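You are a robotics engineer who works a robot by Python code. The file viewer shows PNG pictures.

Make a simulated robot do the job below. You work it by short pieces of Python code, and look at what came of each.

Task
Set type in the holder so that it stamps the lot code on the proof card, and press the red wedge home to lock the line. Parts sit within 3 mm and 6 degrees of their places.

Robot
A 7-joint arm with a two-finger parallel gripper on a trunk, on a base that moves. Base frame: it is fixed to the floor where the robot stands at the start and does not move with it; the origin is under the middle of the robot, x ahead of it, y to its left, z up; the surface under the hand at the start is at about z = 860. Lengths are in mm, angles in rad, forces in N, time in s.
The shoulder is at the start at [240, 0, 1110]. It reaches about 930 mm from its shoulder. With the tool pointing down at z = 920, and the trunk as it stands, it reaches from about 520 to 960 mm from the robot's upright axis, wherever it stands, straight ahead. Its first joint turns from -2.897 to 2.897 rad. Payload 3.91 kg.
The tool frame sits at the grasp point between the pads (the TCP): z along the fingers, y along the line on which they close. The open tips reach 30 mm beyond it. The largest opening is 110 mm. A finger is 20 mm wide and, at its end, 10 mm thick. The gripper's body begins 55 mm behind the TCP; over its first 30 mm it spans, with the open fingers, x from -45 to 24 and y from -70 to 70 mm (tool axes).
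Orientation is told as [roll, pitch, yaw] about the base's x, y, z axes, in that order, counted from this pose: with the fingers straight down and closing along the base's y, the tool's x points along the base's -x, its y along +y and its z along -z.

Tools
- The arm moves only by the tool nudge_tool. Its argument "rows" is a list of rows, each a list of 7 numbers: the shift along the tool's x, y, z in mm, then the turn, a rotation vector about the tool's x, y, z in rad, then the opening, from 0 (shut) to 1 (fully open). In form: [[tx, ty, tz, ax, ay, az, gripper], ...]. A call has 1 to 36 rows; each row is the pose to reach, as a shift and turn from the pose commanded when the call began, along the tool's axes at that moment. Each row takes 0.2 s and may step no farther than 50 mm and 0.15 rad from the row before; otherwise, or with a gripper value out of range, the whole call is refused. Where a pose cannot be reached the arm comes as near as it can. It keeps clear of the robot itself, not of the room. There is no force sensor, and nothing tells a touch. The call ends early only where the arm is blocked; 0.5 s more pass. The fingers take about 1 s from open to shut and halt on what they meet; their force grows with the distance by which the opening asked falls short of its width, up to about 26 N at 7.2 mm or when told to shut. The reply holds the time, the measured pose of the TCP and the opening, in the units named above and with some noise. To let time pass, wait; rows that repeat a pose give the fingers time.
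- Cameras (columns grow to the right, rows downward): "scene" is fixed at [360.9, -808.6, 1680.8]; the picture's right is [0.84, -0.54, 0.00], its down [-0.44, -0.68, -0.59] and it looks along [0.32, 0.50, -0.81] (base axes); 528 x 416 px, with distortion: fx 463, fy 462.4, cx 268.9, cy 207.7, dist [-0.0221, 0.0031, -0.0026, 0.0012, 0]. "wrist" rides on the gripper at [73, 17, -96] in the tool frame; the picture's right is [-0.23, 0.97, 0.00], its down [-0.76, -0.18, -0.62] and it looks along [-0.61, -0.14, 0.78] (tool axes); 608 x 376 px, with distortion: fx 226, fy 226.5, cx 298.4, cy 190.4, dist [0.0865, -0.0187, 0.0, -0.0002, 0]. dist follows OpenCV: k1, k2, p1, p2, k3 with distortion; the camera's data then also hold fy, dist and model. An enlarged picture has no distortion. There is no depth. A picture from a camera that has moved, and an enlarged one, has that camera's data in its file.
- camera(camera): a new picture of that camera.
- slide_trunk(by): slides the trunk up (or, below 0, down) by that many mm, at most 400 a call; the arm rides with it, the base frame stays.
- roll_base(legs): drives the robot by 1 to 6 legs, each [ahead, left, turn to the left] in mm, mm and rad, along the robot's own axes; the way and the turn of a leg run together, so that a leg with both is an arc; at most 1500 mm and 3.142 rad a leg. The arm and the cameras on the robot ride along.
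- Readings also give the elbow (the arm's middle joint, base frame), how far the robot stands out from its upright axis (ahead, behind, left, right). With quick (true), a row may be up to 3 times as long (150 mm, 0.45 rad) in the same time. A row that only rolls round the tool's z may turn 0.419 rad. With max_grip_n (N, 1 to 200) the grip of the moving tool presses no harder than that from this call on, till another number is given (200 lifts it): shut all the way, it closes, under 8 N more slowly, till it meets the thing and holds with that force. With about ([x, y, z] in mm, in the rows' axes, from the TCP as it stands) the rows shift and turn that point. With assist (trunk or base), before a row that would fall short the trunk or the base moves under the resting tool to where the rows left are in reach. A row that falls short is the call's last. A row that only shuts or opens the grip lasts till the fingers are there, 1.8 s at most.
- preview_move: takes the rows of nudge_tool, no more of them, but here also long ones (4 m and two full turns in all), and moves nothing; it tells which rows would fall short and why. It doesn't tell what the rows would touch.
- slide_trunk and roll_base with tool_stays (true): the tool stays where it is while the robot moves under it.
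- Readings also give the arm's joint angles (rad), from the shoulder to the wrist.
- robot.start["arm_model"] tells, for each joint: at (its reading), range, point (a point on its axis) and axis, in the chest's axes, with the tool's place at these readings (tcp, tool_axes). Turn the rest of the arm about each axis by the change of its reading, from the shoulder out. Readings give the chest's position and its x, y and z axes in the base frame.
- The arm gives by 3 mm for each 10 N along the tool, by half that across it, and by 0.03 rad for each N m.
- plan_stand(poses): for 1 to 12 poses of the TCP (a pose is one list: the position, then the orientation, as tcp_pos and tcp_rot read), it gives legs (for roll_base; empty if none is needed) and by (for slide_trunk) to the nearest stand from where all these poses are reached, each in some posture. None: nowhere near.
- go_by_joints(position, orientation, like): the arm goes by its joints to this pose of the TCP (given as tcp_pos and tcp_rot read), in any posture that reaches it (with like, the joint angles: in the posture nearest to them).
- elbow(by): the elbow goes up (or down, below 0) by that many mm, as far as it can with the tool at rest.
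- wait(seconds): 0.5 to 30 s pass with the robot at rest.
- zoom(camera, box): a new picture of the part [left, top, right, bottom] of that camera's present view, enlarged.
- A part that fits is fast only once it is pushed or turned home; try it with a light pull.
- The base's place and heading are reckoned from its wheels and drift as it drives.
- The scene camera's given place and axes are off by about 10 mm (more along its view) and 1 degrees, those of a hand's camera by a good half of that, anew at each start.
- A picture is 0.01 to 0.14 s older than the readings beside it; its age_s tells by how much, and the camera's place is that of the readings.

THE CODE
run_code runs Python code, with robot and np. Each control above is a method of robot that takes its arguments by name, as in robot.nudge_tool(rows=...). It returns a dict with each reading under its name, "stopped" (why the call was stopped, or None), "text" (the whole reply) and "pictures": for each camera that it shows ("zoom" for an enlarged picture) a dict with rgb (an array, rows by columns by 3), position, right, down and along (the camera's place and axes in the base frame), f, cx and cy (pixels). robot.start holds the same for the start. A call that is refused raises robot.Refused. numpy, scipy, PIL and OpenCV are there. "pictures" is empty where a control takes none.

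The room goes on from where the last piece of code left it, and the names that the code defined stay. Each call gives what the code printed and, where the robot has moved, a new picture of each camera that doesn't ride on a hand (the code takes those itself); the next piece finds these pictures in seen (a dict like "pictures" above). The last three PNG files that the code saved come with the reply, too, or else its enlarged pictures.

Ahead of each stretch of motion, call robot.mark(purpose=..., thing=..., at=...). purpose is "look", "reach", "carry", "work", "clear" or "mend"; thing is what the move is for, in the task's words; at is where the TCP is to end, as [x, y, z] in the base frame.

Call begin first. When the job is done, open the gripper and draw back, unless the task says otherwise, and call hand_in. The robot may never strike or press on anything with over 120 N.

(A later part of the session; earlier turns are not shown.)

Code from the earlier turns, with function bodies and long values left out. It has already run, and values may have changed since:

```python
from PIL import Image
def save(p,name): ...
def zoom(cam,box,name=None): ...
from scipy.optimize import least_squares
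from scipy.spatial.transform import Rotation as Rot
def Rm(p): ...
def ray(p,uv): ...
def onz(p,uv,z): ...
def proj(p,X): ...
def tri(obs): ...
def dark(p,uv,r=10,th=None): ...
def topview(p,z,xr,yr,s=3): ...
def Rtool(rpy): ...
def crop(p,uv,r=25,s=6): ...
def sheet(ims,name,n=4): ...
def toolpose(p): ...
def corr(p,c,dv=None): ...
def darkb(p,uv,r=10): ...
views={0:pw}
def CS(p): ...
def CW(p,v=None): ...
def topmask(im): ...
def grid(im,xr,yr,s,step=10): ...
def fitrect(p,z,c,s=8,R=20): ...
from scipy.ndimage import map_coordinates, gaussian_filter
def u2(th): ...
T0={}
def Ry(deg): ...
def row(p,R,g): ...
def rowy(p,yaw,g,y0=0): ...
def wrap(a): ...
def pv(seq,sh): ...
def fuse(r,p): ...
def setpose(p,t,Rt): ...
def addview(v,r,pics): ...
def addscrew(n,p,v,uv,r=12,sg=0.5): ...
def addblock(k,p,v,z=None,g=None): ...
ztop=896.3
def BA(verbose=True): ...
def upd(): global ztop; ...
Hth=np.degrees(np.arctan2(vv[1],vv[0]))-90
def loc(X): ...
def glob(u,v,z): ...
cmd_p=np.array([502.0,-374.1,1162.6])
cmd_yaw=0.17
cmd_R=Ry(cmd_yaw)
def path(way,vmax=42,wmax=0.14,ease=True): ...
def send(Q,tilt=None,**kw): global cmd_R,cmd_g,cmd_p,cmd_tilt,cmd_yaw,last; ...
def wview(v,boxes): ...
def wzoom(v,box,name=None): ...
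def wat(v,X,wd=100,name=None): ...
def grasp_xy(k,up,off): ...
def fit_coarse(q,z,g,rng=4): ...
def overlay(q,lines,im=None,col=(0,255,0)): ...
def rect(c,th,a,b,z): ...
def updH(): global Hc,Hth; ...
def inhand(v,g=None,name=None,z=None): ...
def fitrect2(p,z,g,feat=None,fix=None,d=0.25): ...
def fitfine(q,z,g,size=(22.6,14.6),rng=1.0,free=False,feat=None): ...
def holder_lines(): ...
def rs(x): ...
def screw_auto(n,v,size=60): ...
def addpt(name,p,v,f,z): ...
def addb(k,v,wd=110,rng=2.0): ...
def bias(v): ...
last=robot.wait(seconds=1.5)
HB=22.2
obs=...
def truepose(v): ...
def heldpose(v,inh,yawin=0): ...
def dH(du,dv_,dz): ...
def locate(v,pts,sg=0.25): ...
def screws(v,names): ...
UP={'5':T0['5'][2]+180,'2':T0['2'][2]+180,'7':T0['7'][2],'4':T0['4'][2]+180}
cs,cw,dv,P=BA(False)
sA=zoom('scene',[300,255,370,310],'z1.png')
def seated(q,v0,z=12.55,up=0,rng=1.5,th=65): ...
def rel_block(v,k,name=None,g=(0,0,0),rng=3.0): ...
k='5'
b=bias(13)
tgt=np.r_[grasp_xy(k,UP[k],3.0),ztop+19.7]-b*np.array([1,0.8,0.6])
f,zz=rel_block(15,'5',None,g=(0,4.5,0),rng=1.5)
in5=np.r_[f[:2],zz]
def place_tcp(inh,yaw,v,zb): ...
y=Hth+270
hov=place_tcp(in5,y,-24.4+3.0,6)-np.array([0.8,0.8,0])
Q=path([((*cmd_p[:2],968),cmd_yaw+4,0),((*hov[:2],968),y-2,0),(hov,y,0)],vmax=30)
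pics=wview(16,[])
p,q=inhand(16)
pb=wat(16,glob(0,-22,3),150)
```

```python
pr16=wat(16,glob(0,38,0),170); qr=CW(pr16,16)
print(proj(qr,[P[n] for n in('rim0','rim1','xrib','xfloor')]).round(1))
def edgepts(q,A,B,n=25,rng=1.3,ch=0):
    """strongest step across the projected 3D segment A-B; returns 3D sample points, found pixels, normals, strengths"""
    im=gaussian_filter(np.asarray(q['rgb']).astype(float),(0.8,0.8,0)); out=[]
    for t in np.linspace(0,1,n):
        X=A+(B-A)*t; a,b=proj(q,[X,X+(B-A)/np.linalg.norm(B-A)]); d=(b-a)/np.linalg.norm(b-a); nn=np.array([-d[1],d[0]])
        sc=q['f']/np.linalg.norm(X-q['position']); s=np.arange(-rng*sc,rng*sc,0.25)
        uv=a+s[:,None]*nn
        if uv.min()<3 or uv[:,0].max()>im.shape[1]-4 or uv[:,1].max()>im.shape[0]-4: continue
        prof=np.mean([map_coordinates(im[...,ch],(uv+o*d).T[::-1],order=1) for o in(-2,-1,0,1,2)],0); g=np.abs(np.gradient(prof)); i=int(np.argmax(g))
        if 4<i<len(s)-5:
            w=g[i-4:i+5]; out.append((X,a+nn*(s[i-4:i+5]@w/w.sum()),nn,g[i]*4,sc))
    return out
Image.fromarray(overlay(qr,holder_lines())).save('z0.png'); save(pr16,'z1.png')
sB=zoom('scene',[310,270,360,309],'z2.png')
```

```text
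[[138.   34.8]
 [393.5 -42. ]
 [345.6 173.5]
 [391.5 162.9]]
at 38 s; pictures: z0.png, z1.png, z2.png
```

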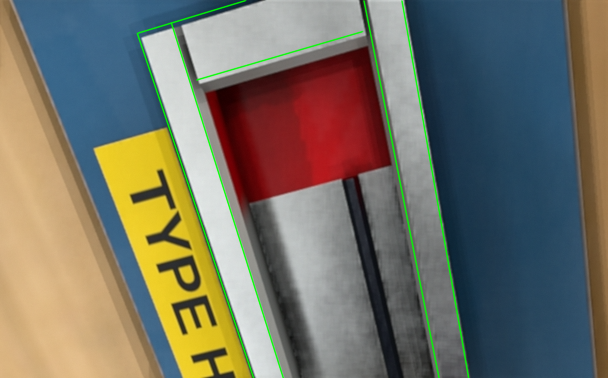

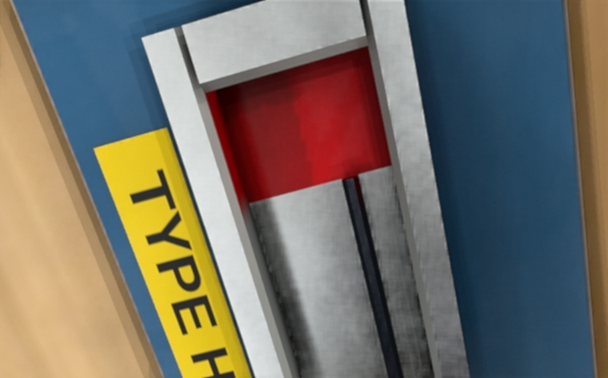

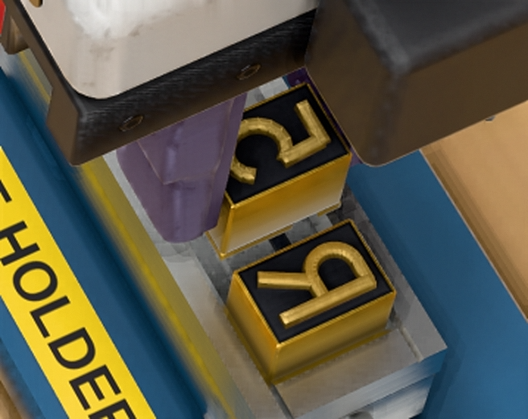

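```python
def edgepts(q,A,B,n=25,rng=1.3):
    im=gaussian_filter(np.asarray(q['rgb']).astype(float),(0.8,0.8,0)); out=[]
    for t in np.linspace(0,1,n):
        X=A+(B-A)*t; a,b=proj(q,[X,X+(B-A)/np.linalg.norm(B-A)]); d=(b-a)/np.linalg.norm(b-a); nn=np.array([-d[1],d[0]])
        sc=q['f']/np.linalg.norm(X-q['position']); s=np.arange(-rng*sc,rng*sc,0.25); uv=a+s[:,None]*nn
        if uv.min()<3 or uv[:,0].max()>im.shape[1]-4 or uv[:,1].max()>im.shape[0]-4: continue
        g=np.sqrt(sum(np.gradient(np.mean([map_coordinates(im[...,ch],(uv+o*d).T[::-1],order=1) for o in(-2,-1,0,1,2)],0))**2 for ch in range(3))); i=int(np.argmax(g))
        if 4<i<len(s)-5 and g[i]>2:
            w=g[i-4:i+5]; out.append((X,a+nn*(s[i-4:i+5]@w/w.sum()),nn,sc))
    return out
def locate2(v,items,pts=(),it=2):
    """items: [(pic,A,B)] model edges"""
    dv[v]=np.zeros(6)
    for k in range(it):
        E=[(p,edgepts(CW(p,v),A,B,rng=2.0 if k==0 else 0.8)) for p,A,B in items]; E=[(p,[np.array(c) for c in zip(*e)]) for p,e in E if len(e)>3]
        def res(x,sep=False):
            r=[x/np.array([.6,.6,.5,.0013,.0013,.0013])]
            for p,(X,uv,nn,sc) in E: r.append(((proj(corr(p,cw,x),X)-uv)*nn).sum(1)/sc/0.3)
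            for p,uv,X in pts:
                q=corr(p,cw,x); r.append((proj(q,X)[0]-uv)/(0.2*p['f']/np.linalg.norm(X-q['position'])))
            return r if sep else np.concatenate(r)
        s=least_squares(res,dv[v],x_scale=[1,1,1,.002,.002,.002],loss='soft_l1'); dv[v]=s.x
    print('dv',s.x.round(4),'edges',[(len(r),round(float(np.median(r))*.3,2),round(float(np.std(r))*.3,2)) for r in res(s.x,True)[1:1+len(E)]])
def loc262(v,vmin=-5):
    p=wat(v,glob(0,38,0),190); p2=wat(v,glob(0,vmin+12,0),130)
    it=[(p,glob(s*18.43,max(vmin,10),0),glob(s*18.43,55,0)) for s in(-1,1)]+[(p2,glob(s*18.43,vmin,0),glob(s*18.43,vmin+18,0)) for s in(-1,1)]
    it+=[(p,glob(-18,56.65,0),glob(18,56.65,0)),(p,glob(-10,32.44,-9.64),glob(2,32.44,-9.64))]
    locate2(v,it); return p
loc262(16); in5=np.array([0.14,4.4,in5[2]]); b5=heldpose(16,in5,-0.2)
print('scene: 5 top',seated(CS(sB),b5[1],b5[2]+HB),'R',seated(CS(sB),-40.5))
```

```text
dv [-0.2927  0.2873 -0.1863 -0.0002  0.     -0.0001] edges [(25, 0.03, 0.01), (23, -0.04, 0.02), (25, 0.01, 0.01), (25, -0.01, 0.02), (10, -0.09, 0.02), (25, 0.05, 0.02)]
top [ -0.   -21.04  28.77] bottom [  0.07 -20.97   6.57] yaw vs holder -0.49 axis [-0.0034 -0.0034  1.    ]
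scene: 5 top [  1.46 -20.31  -0.23  21.85  14.57   0.82] R [ -0.59 -40.26   0.1   22.48  14.5    1.37]
at 38 s; pictures: 159_zoom.png, 160_zoom.png
```

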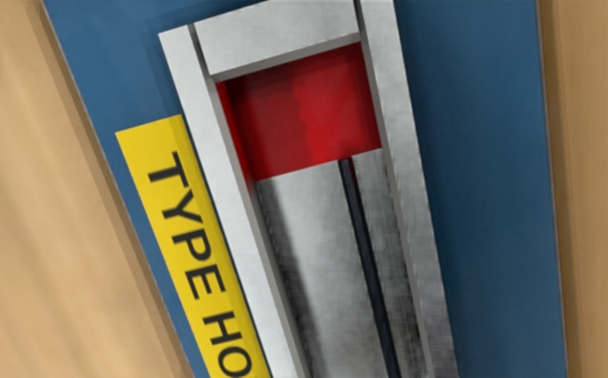

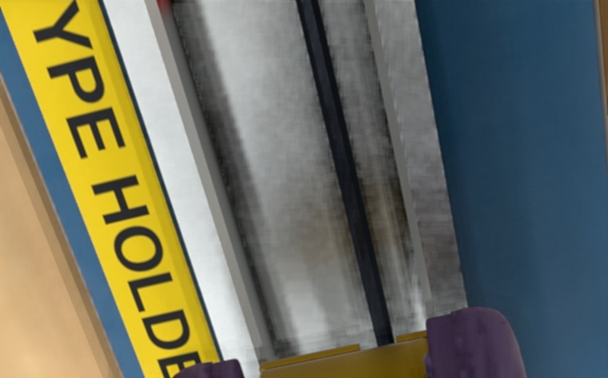

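```python
c0=cmd_p.copy(); y=cmd_yaw+0.45
robot.mark(purpose='carry',thing='type 5',at=(c0+dH(0,-1,-15)).tolist())
send([[*(c0+dH(*d)),y,0] for d in [(0,0,-3),(0,0,-6.5),(0,-0.2,-10),(0,-0.6,-13),(0,-1,-15)]])
wview(17,[]); p,q=inhand(17); f=fitfine(q,in5[2],(*in5[:2],0),size=(22.4,14.4),rng=1.5,free=True); print(f.round(2))
loc262(17); b5=heldpose(17,in5,f[2])
pb=wat(17,glob(0,-26,8),120); print('R by wrist',seated(CW(pb,17),-40.5,th=45)); save(pb,'z0.png')
sB=zoom('scene',[310,270,360,309],'z1.png')
```

```text
t 39.5 rows 5 stopped None tcp [661.3, -560.9, 931.1] err [ 1.2 -0.3 -0. ] [ 0.0027 -0.0024  0.001 ] grip 23.6 q [-0.044, 1.901, 1.836, 1.59, 1.237, 1.316, -2.896] chest [140.9, -198.7, 1109.7]
view 17 tool [ 660.71 -561.02  931.61] vs cmd [ 0.57 -0.47  0.48] [ 0.0029 -0.0024  0.0019] cam-tcp [-0.38 -1.14 -1.03]
[ 0.18  4.4  -0.19 22.16 14.29  1.41]
dv [-0.2669  0.9732 -0.6313 -0.0001  0.     -0.0005] edges [(25, 0.02, 0.03), (22, -0.01, 0.01), (25, -0.01, 0.01), (25, -0.01, 0.02), (25, -0.01, 0.01)]
top [ -0.33 -22.63  13.04] bottom [ -0.28 -22.57  -9.16] yaw vs holder 0.34 axis [-0.002 -0.003  1.   ]
R by wrist [ -0.31 -40.31   0.17  22.07  14.25   0.77]
at 39 s; pictures: scene, z0.png, z1.png
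```

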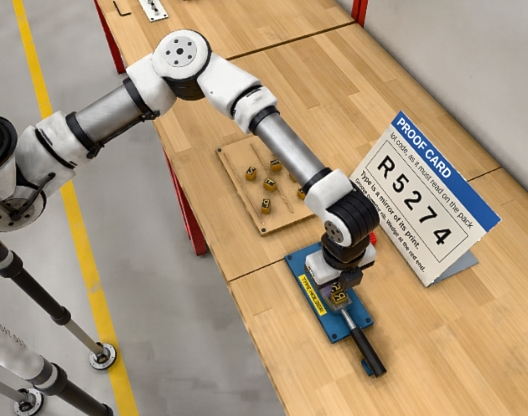

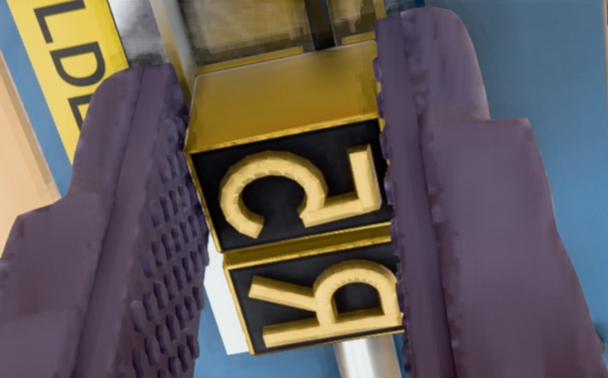

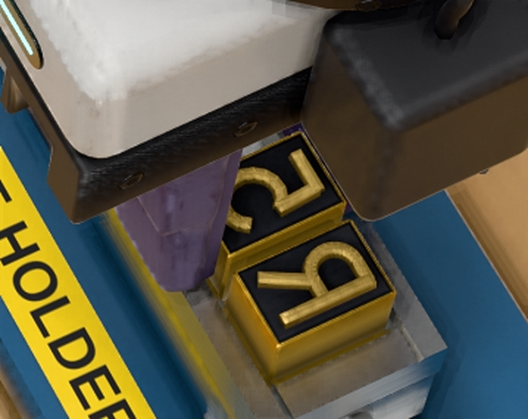

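```python
c0=cmd_p.copy(); e=c0+dH(0.1,-2.5,-0.7)
robot.mark(purpose='carry',thing='type 5',at=e.tolist())
send([[*(c0+dH(0.1,-1.4,-0.1)),cmd_yaw-0.1,0],[*e,cmd_yaw-0.15,0]])
wview(18,[]); p,q=inhand(18); f=fitfine(q,in5[2],(*in5[:2],0),size=(22.4,14.4),rng=1.5,free=True); print(f.round(2))
loc262(18); b5=heldpose(18,np.r_[f[:2],in5[2]],f[2])
pb=wat(18,glob(0,-26,8),120); print('R by wrist',seated(CW(pb,18),-40.5,th=45)); save(pb,'z0.png')
```

```text
t 40.3 rows 2 stopped None tcp [659.8, -561.1, 930.5] err [-0.1  1.9  0.1] [ 0.0024 -0.0044  0.0037] grip 23.6 q [-0.038, 1.899, 1.838, 1.583, 1.239, 1.316, -2.896] chest [140.9, -198.7, 1109.7]
view 18 tool [ 660.02 -561.63  931.21] vs cmd [0.13 1.41 0.78] [ 0.0027 -0.0036  0.0051] cam-tcp [-1.    0.59 -1.42]
[ 0.18  4.4  -0.2  22.2  14.3   1.4 ]
dv [ 0.6362 -0.3065 -0.8028 -0.0004 -0.0001 -0.0013] edges [(25, 0.02, 0.04), (21, 0.0, 0.02), (25, -0.02, 0.01), (25, -0.02, 0.02), (25, -0.01, 0.02)]
top [  0.14 -24.49  12.46] bottom [  0.21 -24.42  -9.74] yaw vs holder 0.32 axis [-0.0034 -0.0028  1.    ]
R by wrist [ -0.07 -40.34   0.11  22.63  14.24   0.76]
at 40 s; pictures: scene, z0.png
```

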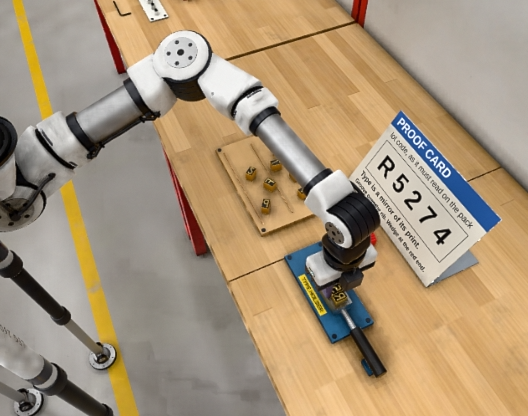

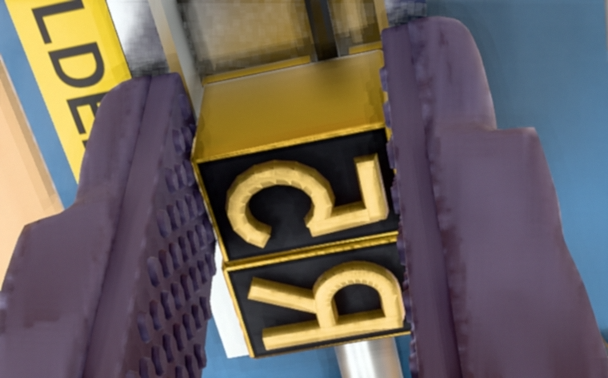

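```python
for v in (16,17,18,14,15): views.pop(v,None)
robot.mark(purpose='clear',thing='type 5',at=(cmd_p+[0,0,30]).tolist())
send([[*cmd_p,cmd_yaw,0.33]])
k='2'; g=grasp_xy(k,UP[k],3.0); y=UP[k]-90
robot.mark(purpose='reach',thing='type 2',at=[*g,ztop+19.5])
c0=cmd_p.copy()
send(path([((*c0[:2],952),cmd_yaw,0.33),((c0[0]+2,c0[1]+25,972),cmd_yaw-14,0.33),((*g,970),y+2,0.33),((*g,940),y,0.33)]))
pics=wview(19,[]); f,zz=rel_block(19,k,None,g=(0,3,0)) if False else (None,None)
im,f=addb('2',19,130); Image.fromarray(im).save('z0.png'); save(pics[0],'z1.png')
sA=zoom('scene',[300,255,370,310],'z2.png'); print([seated(CS(sA),v0) for v0 in(-40.4,-24.4)])
```

```text
t 41.1 rows 1 stopped None tcp [659.8, -561.2, 930.5] err [-0.1  1.8  0.1] [ 0.0024 -0.0044  0.0037] grip 36.4 q [-0.038, 1.897, 1.838, 1.583, 1.239, 1.316, -2.896] chest [140.9, -198.7, 1109.7]
t 45.7 rows 21 stopped None tcp [688.8, -224.2, 941.0] err [1.2 3.5 1. ] [-0.0015 -0.0033  0.004 ] grip 36.4 q [-0.942, 1.726, 1.58, 1.998, 1.435, 1.494, -0.035] chest [140.6, -199.3, 1111.7]
view 19 tool [ 687.97 -224.27  940.18] vs cmd [0.33 3.48 0.18] [-0.0023 -0.0039  0.0044] cam-tcp [-0.78  1.48  1.63]
2 [ 686.1 -225.2   31.8] [ 685.59 -224.42   31.94   22.27   14.27    1.49]
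[array([ -0.49, -40.25,   0.27,  22.38,  14.35,   1.03]), array([  0.16, -24.17,   0.68,  22.37,  14.36,   1.03])]
at 46 s; pictures: scene, z0.png, z1.png, z2.png
```

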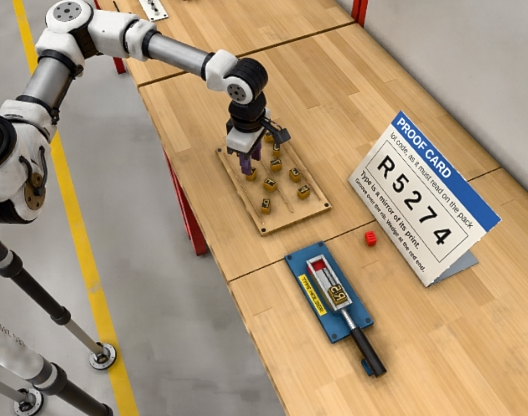

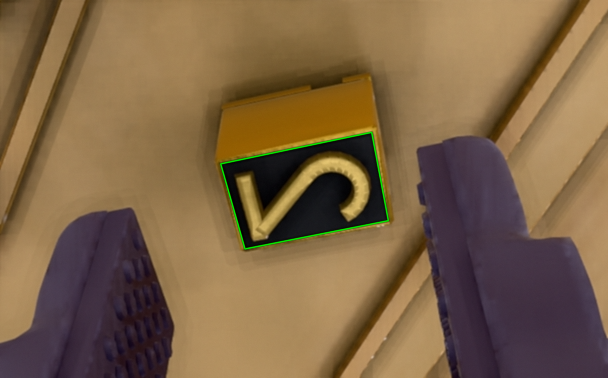

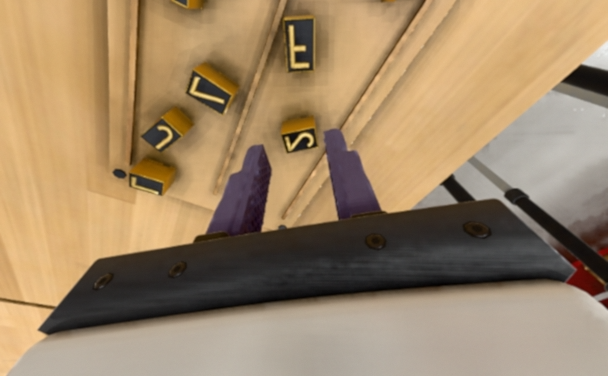

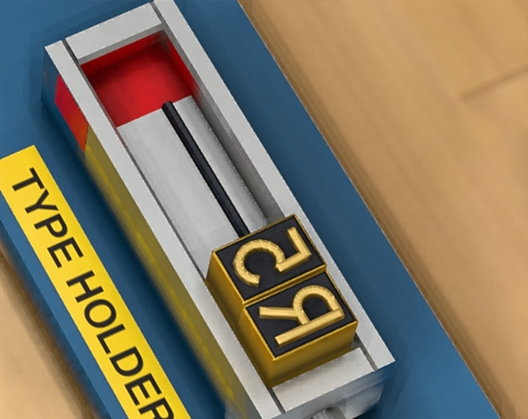

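```python
def locate_blocks(v,ks,keep=False):
    n0=len(obs)
    for k in ks: addb(k,v,130)
    new=[o for o in obs if o[2]==v and o[1]=='w']; obs[:]=[o for o in obs if not(o[2]==v and o[1]=='w')]
    locate(v,[(o[3],o[4],P[o[0]]) for o in new],0.2); b=bias(v); print('bias',b.round(2)); return b
b=locate_blocks(19,'7FJ')
k='2'; b0=np.array([0.5,1.0,0]); tgt=np.r_[grasp_xy(k,UP[k],3.2),ztop+19.7]-(b+b0)/2
robot.mark(purpose='reach',thing='type 2',at=tgt.tolist())
send(path([(tgt,T0[k][2]+90-0.1,0.33)],vmax=18))
wview(20,[]); f,zz=rel_block(20,k,'z0.png',g=(0,3,0))
```

```text
7 [ 747.5 -235.   -15.4] [ 747.14 -234.19  -15.1    22.32   14.3     1.56]
F [ 704.  -275.5  -68.6] [ 703.67 -274.89  -68.05   22.39   14.3     1.6 ]
J [ 774.3 -196.5   53.1] [ 773.94 -195.62   53.88   22.27   14.3     1.29]
dv [ 0.4068 -0.692  -0.0928 -0.0001 -0.0001 -0.001 ] cost 9.4
bias [0.73 2.79 0.09]
t 46.8 rows 4 stopped None tcp [686.8, -228.1, 914.3] err [-0.3  1.7  1.5] [-0.0024 -0.0038 -0.001 ] grip 36.4 q [-0.929, 1.698, 1.63, 2.004, 1.482, 1.463, -0.044] chest [140.6, -199.3, 1111.7]
view 20 tool [ 687.59 -228.84  913.86] vs cmd [0.46 0.98 1.07] [-0.0025 -0.0039 -0.001 ] cam-tcp [ 2.08 -0.58  0.89]
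in hand [ 0.54  4.21  0.22 22.19 14.29  1.67] top below TCP -20.73
at 47 s; pictures: scene, z0.png
```

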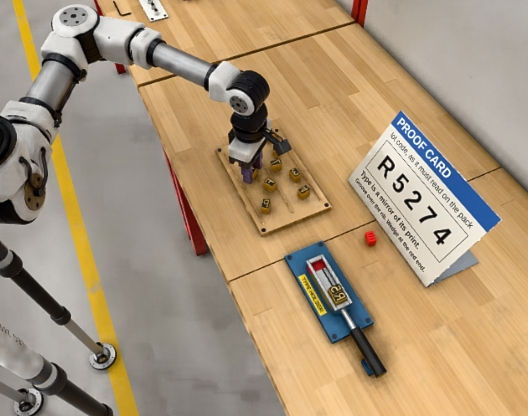

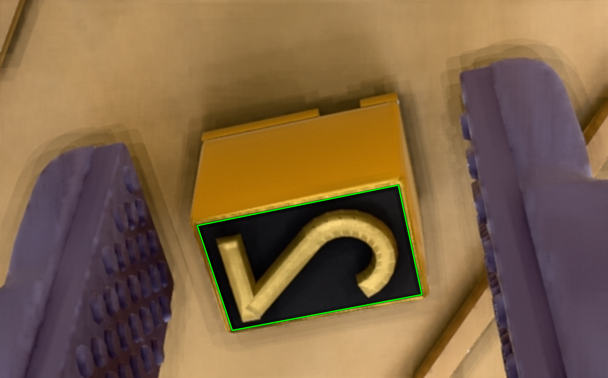

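```python
def pvw(Q):
    rows=[]
    for q in Q:
        rv=np.array([0,0,-np.radians(q[3]-cmd_yaw)]); rows.append([float(x) for x in(*(cmd_R.T@(q[:3]-cmd_p)),*rv,q[4])])
    t=robot.preview_move(rows=rows)['text']; 
    if 'every row' not in t: raise SystemExit(t)
e=cmd_p+[0,0,-1.2]
send([[*e,cmd_yaw,0.33],[*e,cmd_yaw,0.0]],max_grip_n=16)
wview(21,[]); f,zz=rel_block(21,'2',None,g=(0,4,0),rng=1.5); in2=np.r_[f[:2],zz]
if not(22<last['gripper_width']<25 and f[-1]>1): raise SystemExit('grip not as expected')
y=Hth+270+0.2; hov=place_tcp(in2,y,-8.3+3.0,6)-np.array([0.7,1.0,0.3])
robot.mark(purpose='carry',thing='type 2',at=(hov-[0,0,16]).tolist())
Q=path([((*cmd_p[:2],968),cmd_yaw+4,0),((*hov[:2],968),y-2,0),(hov,y,0)],vmax=30); pvw(Q)
send(Q)
pics=wview(22,[])
p,q=inhand(22); f=fitfine(q,in2[2],f,size=(22.4,14.4),rng=1.5,free=True); print(f.round(2))
loc262(22,10); b2=heldpose(22,np.r_[f[:2],in2[2]],f[2])
pb=wat(22,glob(0,-6,3),150); Image.fromarray(overlay(CW(pb,22),holder_lines())).save('z1.png')
```

```text
t 48.1 rows 2 stopped None tcp [687.2, -229.5, 912.4] err [0.1 0.3 0.8] [-0.0024 -0.0038 -0.001 ] grip 23.5 q [-0.925, 1.695, 1.634, 2.002, 1.485, 1.459, -0.044] chest [140.6, -199.3, 1111.7]
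view 21 tool [ 687.85 -229.32  912.42] vs cmd [0.72 0.49 0.83] [-0.0016 -0.0039 -0.0006] cam-tcp [ 0.38 -1.3  -0.04]
in hand [ 0.19  5.29 -0.02 22.15 14.34  1.4 ] top below TCP -19.29
t 52.7 rows 21 stopped None tcp [663.8, -543.6, 946.0] err [ 1.1 -0.6  0.4] [ 0.001  -0.0001  0.0024] grip 23.5 q [-0.098, 1.916, 1.801, 1.623, 1.229, 1.337, -2.878] chest [141.3, -199.0, 1109.6]
view 22 tool [ 663.72 -543.63  946.54] vs cmd [ 1.01 -0.63  0.98] [ 0.0013 -0.0004  0.0026] cam-tcp [-0.07 -0.15 -1.07]
[ 0.14  5.25  0.07 22.23 14.39  1.32]
dv [-0.5339  0.9302 -0.5187 -0.0004  0.0001  0.0002] edges [(25, 0.05, 0.02), (25, -0.04, 0.03), (25, 0.02, 0.01), (25, -0.03, 0.02), (25, -0.05, 0.02), (25, 0.09, 0.02)]
top [-0.06 -5.96 28.36] bottom [-0.05 -5.94  6.16] yaw vs holder 0.43 axis [-0.0002 -0.0009  1.    ]
at 53 s; pictures: scene, z1.png
```

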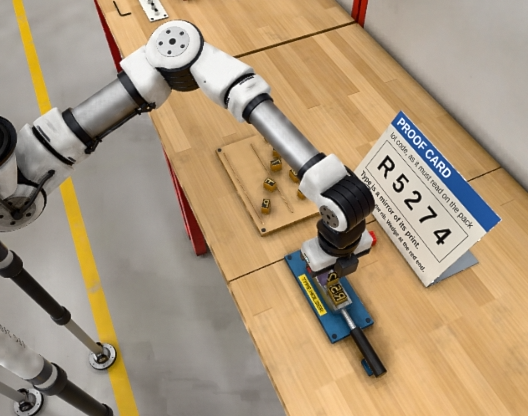

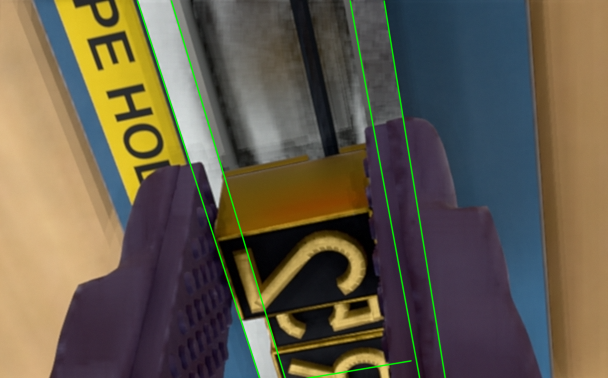

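```python
in2=np.r_[f[:2],in2[2]]
c0=cmd_p.copy(); y=cmd_yaw-0.25
robot.mark(purpose='carry',thing='type 2',at=(c0+dH(0,-0.5,-15)).tolist())
send([[*(c0+dH(*d)),y,0] for d in [(0,0,-3),(0,0,-6.5),(0,0,-10),(0,-0.2,-13),(0,-0.5,-15)]])
wview(23,[]); p,q=inhand(23); f=fitfine(q,in2[2],(*in2[:2],0),size=(22.4,14.4),rng=1.5,free=True); print(f.round(2))
loc262(23,10); b2=heldpose(23,np.r_[f[:2],in2[2]],f[2])
pb=wat(23,glob(0,-10,8),120); print('5 by wrist',seated(CW(pb,23),-24.4,th=45)); save(pb,'z0.png')
```

```text
t 54.0 rows 5 stopped None tcp [663.8, -542.4, 930.9] err [1.2 1.1 0.3] [ 0.001  -0.0001 -0.0012] grip 23.5 q [-0.096, 1.895, 1.822, 1.627, 1.25, 1.316, -2.875] chest [141.4, -199.0, 1109.5]
view 23 tool [ 664.24 -542.76  930.51] vs cmd [ 1.6   0.74 -0.05] [ 0.0015  0.0009 -0.0007] cam-tcp [-0.59  0.97  0.79]
[ 0.19  5.25  0.02 22.13 14.32  1.38]
dv [-0.4312  0.9098 -0.0409 -0.0005  0.     -0.0004] edges [(25, 0.06, 0.05), (23, -0.01, 0.02), (25, -0.0, 0.03), (23, -0.04, 0.02), (25, -0.05, 0.02), (25, 0.06, 0.02)]
top [ 0.33 -5.04 12.8 ] bottom [ 0.3  -5.02 -9.4 ] yaw vs holder -0.09 axis [ 0.0011 -0.0009  1.    ]
5 by wrist [  0.56 -24.23   0.54  22.38  14.24   0.74]
at 54 s; pictures: scene, z0.png
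```

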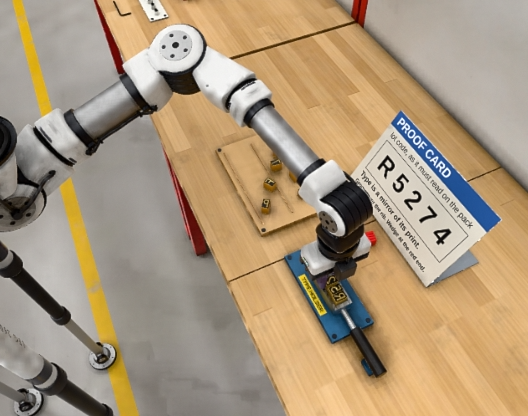

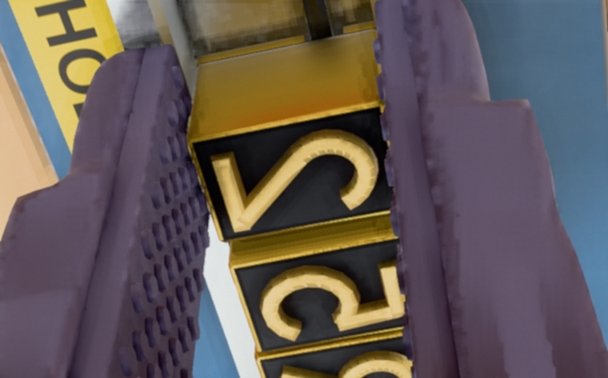

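```python
c0=cmd_p.copy(); e=c0+dH(-0.3,-4.0,-0.5)
robot.mark(purpose='carry',thing='type 2',at=e.tolist())
send([[*(c0+dH(-0.3,-2.2,0)),cmd_yaw,0],[*e,cmd_yaw,0]])
wview(24,[]); p,q=inhand(24); f=fitfine(q,in2[2],(*in2[:2],0),size=(22.4,14.4),rng=1.5,free=True); print(f.round(2))
loc262(24,10); b2=heldpose(24,np.r_[f[:2],in2[2]],f[2])
pb=wat(24,glob(0,-10,8),120); print('5 by wrist',seated(CW(pb,24),-24.4,th=45)); save(pb,'z0.png')
```

```text
t 54.7 rows 2 stopped None tcp [663.3, -545.9, 931.0] err [1.5 1.5 0.9] [ 0.001  -0.0001 -0.0012] grip 23.5 q [-0.084, 1.895, 1.822, 1.618, 1.248, 1.319, -2.876] chest [141.3, -198.9, 1109.5]
view 24 tool [ 663.44 -546.43  930.4 ] vs cmd [1.65 0.99 0.34] [ 0.0026 -0.0003 -0.0015] cam-tcp [-1.01  0.43  1.2 ]
[ 0.18  5.24  0.02 22.16 14.34  1.38]
dv [-0.2362  0.7052  0.3324 -0.0004  0.     -0.0003] edges [(25, 0.05, 0.02), (25, -0.01, 0.02), (25, -0.01, 0.01), (25, -0.03, 0.02), (25, -0.06, 0.02), (25, 0.07, 0.02)]
top [ 0.29 -8.93 13.06] bottom [ 0.29 -8.88 -9.14] yaw vs holder -0.13 axis [ 0.0001 -0.0022  1.    ]
5 by wrist [ -0.06 -24.67  -0.03  21.27  14.21   0.84]
at 55 s; pictures: scene, z0.png
```

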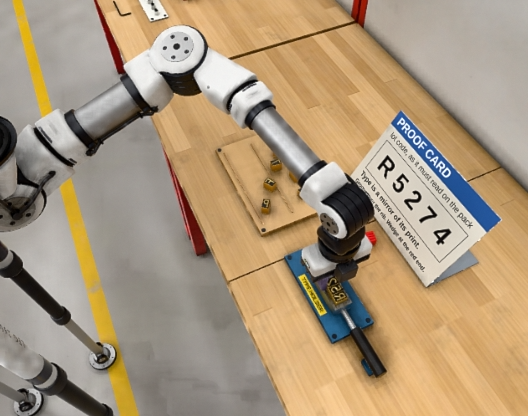

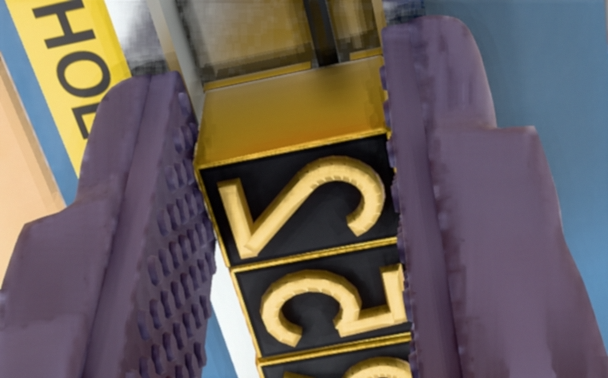

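```python
for v in (19,20,21,22,23,24): views.pop(v,None)
robot.mark(purpose='clear',thing='type 2',at=(cmd_p+[0,0,30]).tolist())
send([[*cmd_p,cmd_yaw,0.33]])
k='7'; g=grasp_xy(k,UP[k],3.0)-[0.5,1.0]; y=UP[k]+270
robot.mark(purpose='reach',thing='type 7',at=[*g,ztop+19.5])
c0=cmd_p.copy()
Q=path([((*c0[:2],970),cmd_yaw,0.33),((*g,970),y,0.33),((*g,940),y,0.33)],vmax=36); pvw(Q); send(Q)
pics=wview(25,[]); im,f=addb('7',25,130); Image.fromarray(im).save('z0.png'); save(pics[0],'z1.png')
sA=zoom('scene',[300,255,370,310],'z2.png'); print([seated(CS(sA),v0) for v0 in(-40.4,-24.4,-8.4)])
```

```text
t 55.4 rows 1 stopped None tcp [663.3, -546.1, 931.0] err [1.5 1.3 0.9] [ 0.001  -0.0001 -0.0012] grip 36.4 q [-0.084, 1.895, 1.822, 1.618, 1.248, 1.319, -2.876] chest [141.3, -199.0, 1109.6]
t 58.4 rows 13 stopped None tcp [748.2, -231.5, 941.6] err [0.4 1.6 1.6] [-0.0019  0.0005  0.0036] grip 36.4 q [-0.812, 1.848, 1.703, 1.775, 1.319, 1.389, -2.222] chest [141.3, -198.9, 1109.3]
view 25 tool [ 747.73 -231.6   942.15] vs cmd [-0.05  1.55  2.15] [-0.0018  0.0003  0.0029] cam-tcp [-0.44 -0.85 -1.11]
7 [ 747.5 -235.   -15.4] [ 747.53 -234.47  -15.16   22.09   14.17    1.42]
[array([ -0.47, -40.65,   0.1 ,  22.37,  14.35,   1.03]), array([  0.14, -24.68,   0.13,  22.39,  14.36,   1.02]), array([ 0.16, -8.62,  0.08, 22.37, 14.37,  1.01])]
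at 58 s; pictures: scene, z0.png, z1.png, z2.png
```

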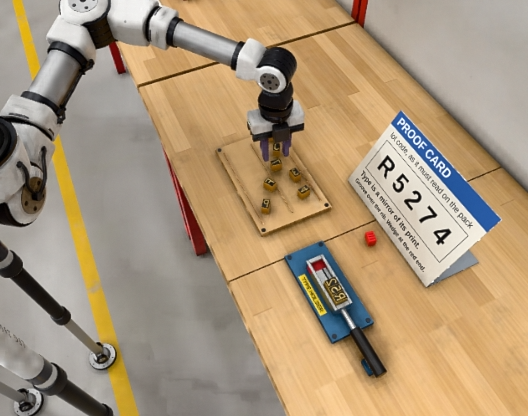

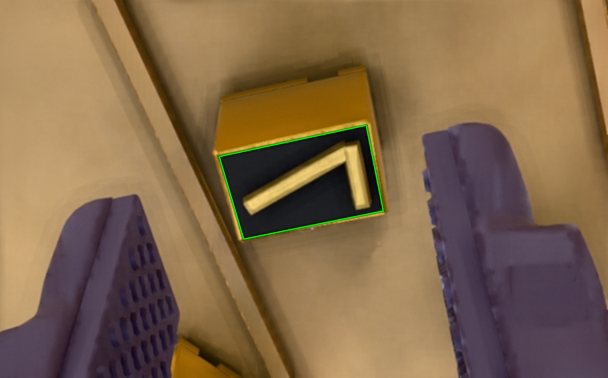

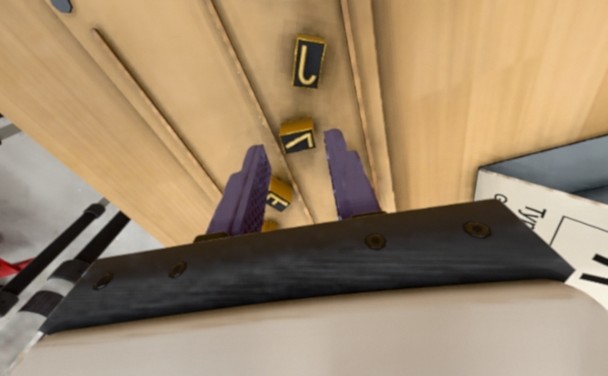

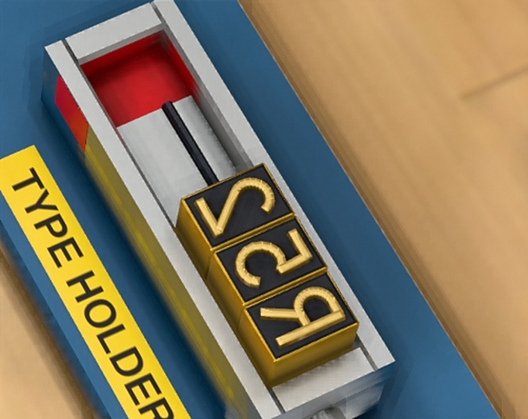

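```python
b=locate_blocks(25,'J')
k='7'; tgt=np.r_[grasp_xy(k,UP[k],3.0),ztop+19.4]-(b+b0)/2
robot.mark(purpose='reach',thing='type 7',at=tgt.tolist())
send(path([(tgt,T0[k][2]+270,0.33)],vmax=18))
wview(26,[]); f,zz=rel_block(26,k,'z0.png',g=(0,3,0))
```

```text
J [ 774.3 -196.5   53.1] [ 774.33 -196.05   53.75   22.26   14.23    1.64]
dv [ 0.0351 -0.3723  0.3366 -0.0001 -0.     -0.0002] cost 2.6
bias [-0.01  1.17  2.49]
t 59.6 rows 4 stopped None tcp [748.0, -233.4, 912.5] err [-0.  -0.2  1.2] [-0.0019  0.0005  0.004 ] grip 36.4 q [-0.801, 1.801, 1.742, 1.778, 1.375, 1.36, -2.239] chest [141.3, -198.9, 1109.3]
view 26 tool [ 747.64 -233.08  911.86] vs cmd [-0.4   0.15  0.57] [-0.0014  0.0011  0.0038] cam-tcp [ 0.42 -0.86  1.28]
in hand [ 0.07  2.28 -0.06 22.25 14.28  1.58] top below TCP -18.72
at 60 s; pictures: scene, z0.png
```

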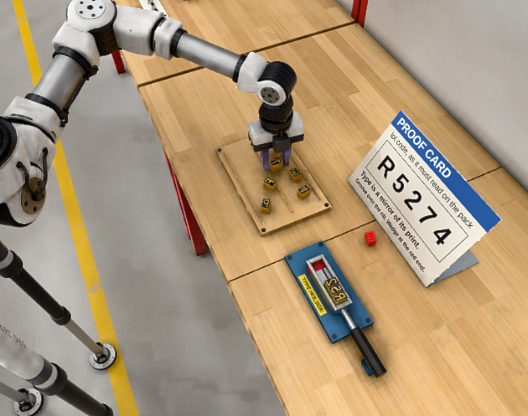

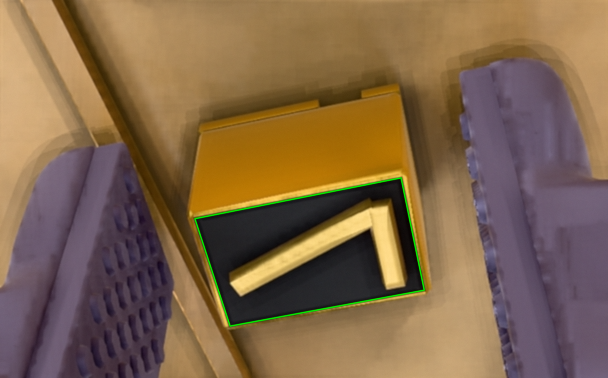

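```python
send([[*cmd_p,cmd_yaw,0.0]],max_grip_n=16)
wview(27,[]); f,zz=rel_block(27,'7',None,g=(0,2.3,0),rng=1.5); in7=np.r_[f[:2],zz]
if not(22<last['gripper_width']<25 and f[-1]>1): raise SystemExit('grip not as expected')
y=Hth+270; hov=place_tcp(in7,y,7.4+2.8,6)-np.array([0.7,0.6,0.4])
robot.mark(purpose='carry',thing='type 7',at=(hov-[0,0,16]).tolist())
Q=path([((*cmd_p[:2],968),cmd_yaw,0),((*hov[:2],968),y,0),(hov,y,0)],vmax=30); pvw(Q)
send(Q)
pics=wview(28,[])
p,q=inhand(28); f=fitfine(q,in7[2],f,size=(22.4,14.4),rng=1.5,free=True); print(f.round(2)); in7=np.r_[f[:2],in7[2]]
def loc262(v,vmin=25,extra=()):
    p=wat(v,glob(0,45,0),150)
    it=[(p,glob(s*18.43,vmin,0),glob(s*18.43,55,0)) for s in(-1,1)]
    it+=[(p,glob(-18,56.65,0),glob(18,56.65,0)),(p,glob(-10,32.44,-9.64),glob(2,32.44,-9.64))][:2 if vmin<35 else 1]
    locate2(v,it,extra); return p
pp=loc262(28); b7=heldpose(28,in7,f[2])
pb=wat(28,glob(0,18,3),170); Image.fromarray(overlay(CW(pb,28),holder_lines())).save('z1.png'); save(pics[0],'z0.png')
```

```text
t 60.8 rows 1 stopped None tcp [747.8, -233.6, 912.4] err [-0.2 -0.4  1.1] [-0.0019  0.0005  0.004 ] grip 23.2 q [-0.801, 1.801, 1.742, 1.778, 1.375, 1.36, -2.239] chest [141.3, -198.9, 1109.3]
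view 27 tool [ 747.47 -233.27  911.76] vs cmd [-0.56 -0.04  0.47] [-0.0013  0.0012  0.0038] cam-tcp [ 0.46 -0.8   1.28]
in hand [ 0.15  2.13 -0.15 22.26 14.33  1.39] top below TCP -18.63
t 64.3 rows 15 stopped None tcp [664.8, -530.5, 944.3] err [ 0.4 -0.1 -0.5] [-0.0008  0.0011 -0.0041] grip 23.2 q [-0.143, 1.868, 1.751, 1.655, 1.283, 1.375, -2.88] chest [140.7, -198.6, 1111.4]
view 28 tool [ 665.22 -530.88  944.8 ] vs cmd [ 0.82 -0.5   0.  ] [-0.0004  0.0007 -0.0033] cam-tcp [-0.63  0.94 -1.  ]
[ 0.12  2.12 -0.13 22.35 14.35  1.43]
dv [-1.0001  1.2948 -0.6146 -0.0004  0.0001  0.0002] edges [(25, 0.05, 0.01), (25, -0.05, 0.02), (25, -0.06, 0.02), (25, 0.06, 0.02)]
top [-0.89 10.26 27.19] bottom [-0.9  10.24  4.99] yaw vs holder -0.31 axis [0.0007 0.0009 1.    ]
at 64 s; pictures: scene, z1.png, z0.png
```

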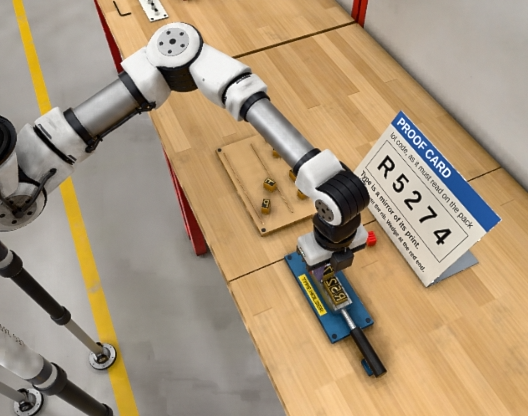

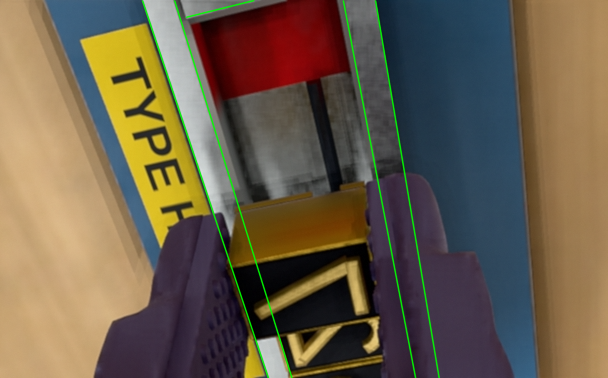

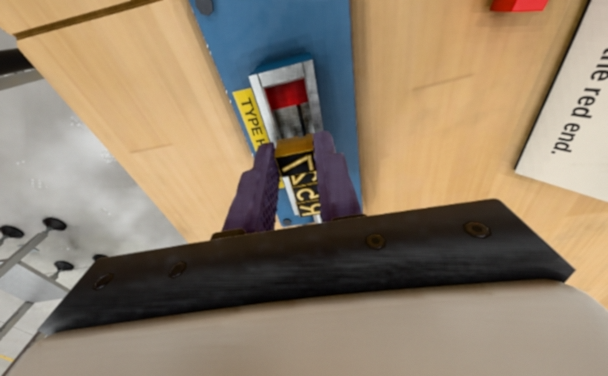

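```python
c0=cmd_p.copy(); y=cmd_yaw+0.15
robot.mark(purpose='carry',thing='type 7',at=(c0+dH(0.8,-0.5,-14)).tolist())
send([[*(c0+dH(*d)),y,0] for d in [(0.8,0,-2),(0.8,0,-5),(0.8,0,-8.5),(0.8,-0.2,-12),(0.8,-0.5,-14)]])
wview(29,[]); p,q=inhand(29); f=fitfine(q,in7[2],(*in7[:2],0),size=(22.4,14.4),rng=1.5,free=True); print(f.round(2))
loc262(29); b7=heldpose(29,np.r_[f[:2],in7[2]],f[2])
pb=wat(29,glob(0,6,8),120); print('2 by wrist',seated(CW(pb,29),-8.6,th=45)); save(pb,'z0.png')
```

```text
t 65.6 rows 5 stopped None tcp [666.5, -531.0, 932.1] err [ 1.4 -0.   1.3] [0.0005 0.004  0.0023] grip 23.2 q [-0.136, 1.85, 1.772, 1.649, 1.299, 1.358, -2.887] chest [140.4, -198.5, 1111.4]
view 29 tool [ 665.65 -530.89  931.51] vs cmd [0.52 0.09 0.72] [0.0006 0.0034 0.0021] cam-tcp [-0.02 -1.72  1.18]
[ 0.16  2.12 -0.13 22.28 14.3   1.46]
dv [-0.1516  0.1509 -0.5963 -0.0006 -0.     -0.    ] edges [(25, 0.05, 0.01), (25, -0.05, 0.02), (25, -0.05, 0.02), (25, 0.07, 0.02)]
top [ 0.46  9.3  13.92] bottom [ 0.39  9.29 -8.28] yaw vs holder 0.14 axis [0.0034 0.0004 1.    ]
2 by wrist [-0.12 -8.75 -0.02 21.09 14.28  0.89]
at 66 s; pictures: scene, z0.png
```

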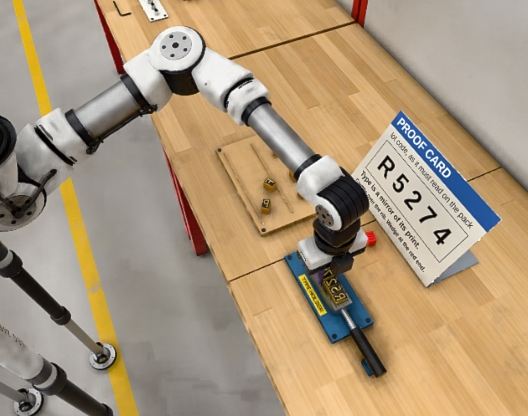

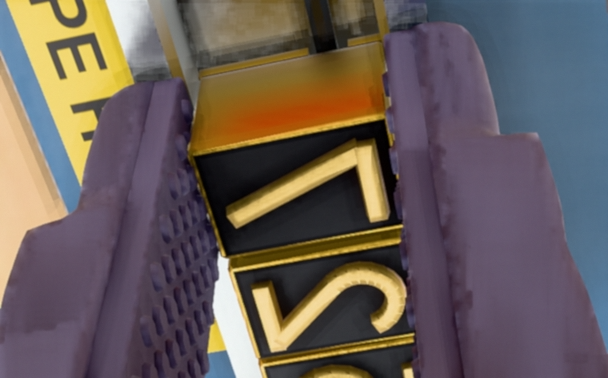

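```python
c0=cmd_p.copy(); e=c0+dH(-0.4,-2.8,-1.3)
robot.mark(purpose='carry',thing='type 7',at=e.tolist())
send([[*(c0+dH(-0.4,-1.6,-0.5)),cmd_yaw,0],[*e,cmd_yaw,0]])
wview(30,[]); p,q=inhand(30); f=fitfine(q,in7[2],(*in7[:2],0),size=(22.4,14.4),rng=1.5,free=True); print(f.round(2))
loc262(30); b7=heldpose(30,np.r_[f[:2],in7[2]],f[2])
pb=wat(30,glob(0,6,8),120); print('2 by wrist',seated(CW(pb,30),-8.6,th=45)); save(pb,'z0.png')
```

```text
t 66.3 rows 2 stopped None tcp [664.9, -532.8, 929.7] err [0.6 0.9 0.2] [0.0013 0.0018 0.0023] grip 23.2 q [-0.131, 1.848, 1.773, 1.646, 1.3, 1.358, -2.89] chest [140.4, -198.4, 1111.4]
view 30 tool [ 664.69 -532.68  929.82] vs cmd [0.35 1.02 0.32] [0.0029 0.0018 0.0027] cam-tcp [ 0.18 -0.45 -0.23]
[ 0.15  2.12 -0.1  22.28 14.31  1.48]
dv [ 0.4802  0.1594  0.1183 -0.0006 -0.      0.    ] edges [(25, 0.04, 0.01), (25, -0.04, 0.02), (25, -0.08, 0.02), (25, 0.08, 0.0)]
top [ 0.42  7.53 12.94] bottom [ 0.38  7.58 -9.26] yaw vs holder 0.21 axis [ 0.0021 -0.002   1.    ]
2 by wrist [-0.12 -8.66 -0.03 21.06 14.22  0.95]
at 66 s; pictures: scene, z0.png
```

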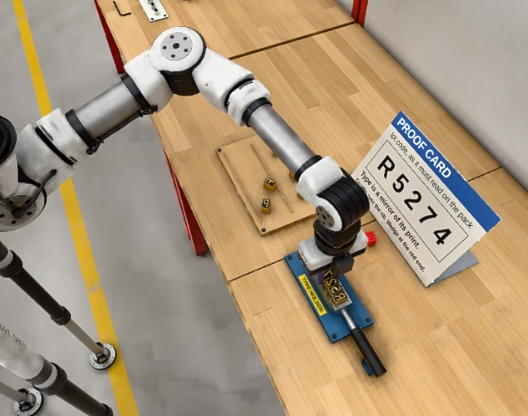

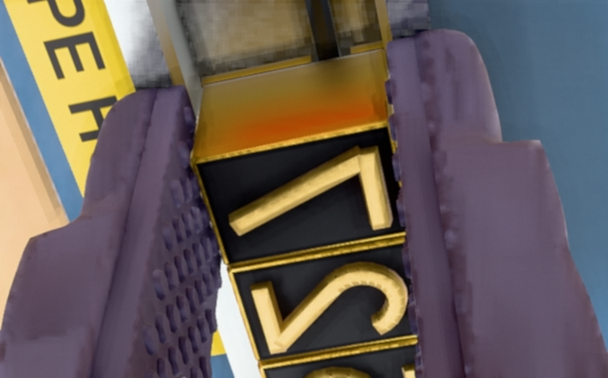

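```python
for v in (25,26,27,28,29,30): views.pop(v,None)
robot.mark(purpose='clear',thing='type 7',at=(cmd_p+[0,0,30]).tolist())
send([[*cmd_p,cmd_yaw,0.33]])
k='4'; g=grasp_xy(k,UP[k],3.3)-[0.3,1.0]; y=UP[k]+90
robot.mark(purpose='reach',thing='type 4',at=[*g,ztop+19.5])
c0=cmd_p.copy()
Q=path([((*c0[:2],968),cmd_yaw,0.33),((*g,968),y,0.33),((*g,940),y,0.33)],vmax=34); pvw(Q); send(Q)
pics=wview(31,[]); im,f=addb('4',31,130); Image.fromarray(im).save('z0.png'); save(pics[0],'z1.png')
sA=zoom('scene',[300,255,370,310],'z2.png'); print([seated(CS(sA),v0) for v0 in(-40.4,-24.4,-8.4,7.4)])
```

```text
t 67.0 rows 1 stopped None tcp [664.5, -532.8, 929.7] err [0.2 0.9 0.2] [0.0003 0.002  0.0023] grip 35.9 q [-0.131, 1.848, 1.773, 1.648, 1.302, 1.356, -2.892] chest [140.3, -198.4, 1111.4]
t 69.5 rows 10 stopped None tcp [754.2, -339.8, 939.3] err [-0.6 -1.5 -0.7] [-0.0007 -0.006  -0.0008] grip 36.5 q [-0.553, 1.869, 1.756, 1.684, 1.292, 1.358, -2.691] chest [141.8, -200.2, 1109.3]
view 31 tool [ 754.07 -339.64  939.44] vs cmd [-0.75 -1.33 -0.56] [-0.0013 -0.0051  0.0006] cam-tcp [ 0.32 -0.24 -0.29]
4 [ 754.9 -334.     2.9] [ 755.01 -334.93    3.46   22.26   14.3     1.5 ]
[array([ -0.47, -40.65,   0.13,  22.38,  14.36,   1.04]), array([  0.14, -24.67,   0.18,  22.39,  14.36,   1.02]), array([ 0.16, -8.63,  0.06, 22.37, 14.35,  1.  ]), array([ 0.02,  7.84,  0.45, 22.38, 14.38,  0.98])]
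at 69 s; pictures: scene, z0.png, z1.png, z2.png
```

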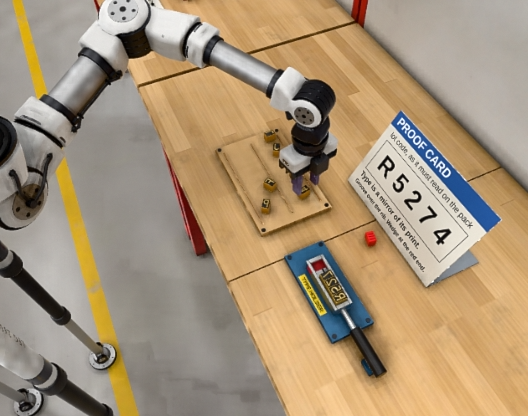

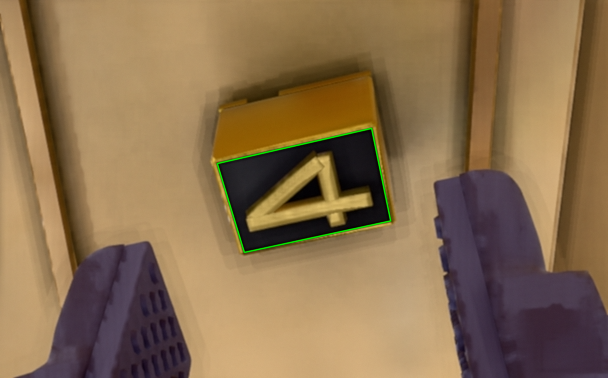

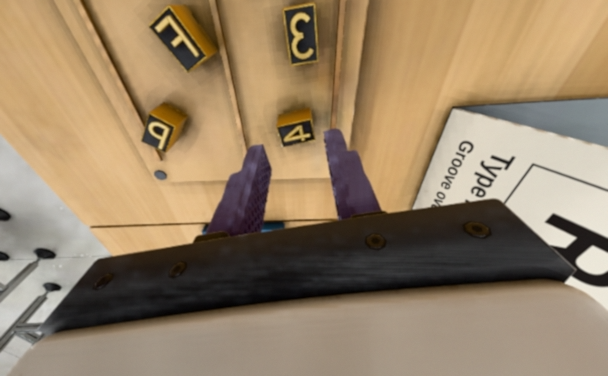

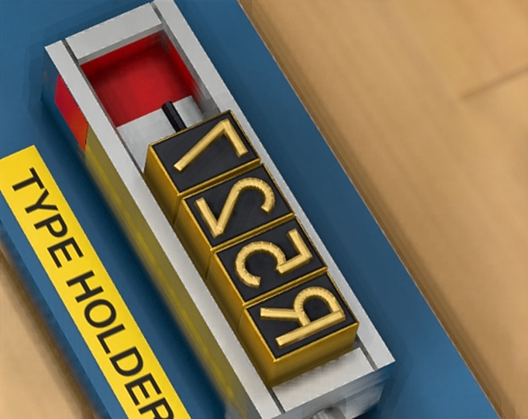

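```python
b=locate_blocks(31,'3FP')
k='4'; tgt=np.r_[grasp_xy(k,UP[k],3.3),ztop+19.6]-(b*0.6+b0*0.4)
robot.mark(purpose='reach',thing='type 4',at=tgt.tolist())
send(path([(tgt,T0[k][2]+270+0.2,0.33)],vmax=18))
wview(32,[]); f,zz=rel_block(32,k,'z0.png',g=(0,-3,0))
```

```text
3 [ 766.8 -283.2   88.2] [ 766.98 -283.91   87.98   22.38   14.3     1.25]
F [ 704.  -275.5  -68.6] [ 703.86 -276.23  -68.12   22.36   14.27    1.58]
P [ 665.  -320.1   45.5] [ 664.88 -320.89   45.7    22.22   14.29    1.32]
dv [-0.0871  0.7039 -0.3267 -0.0001  0.      0.0001] cost 9.1
bias [-0.84 -0.62 -0.88]
t 70.5 rows 4 stopped None tcp [754.7, -336.3, 912.9] err [-0.7  1.  -0.4] [ 0.0003 -0.006  -0.004 ] grip 36.5 q [-0.552, 1.826, 1.784, 1.686, 1.339, 1.335, -2.698] chest [141.8, -200.2, 1109.6]
view 32 tool [ 755.48 -336.25  912.65] vs cmd [ 0.06  1.09 -0.61] [ 0.0011 -0.0054 -0.0035] cam-tcp [0.02 1.57 0.51]
in hand [-0.02 -3.19  0.51 22.22 14.26  1.71] top below TCP -19.51
at 71 s; pictures: scene, z0.png
```

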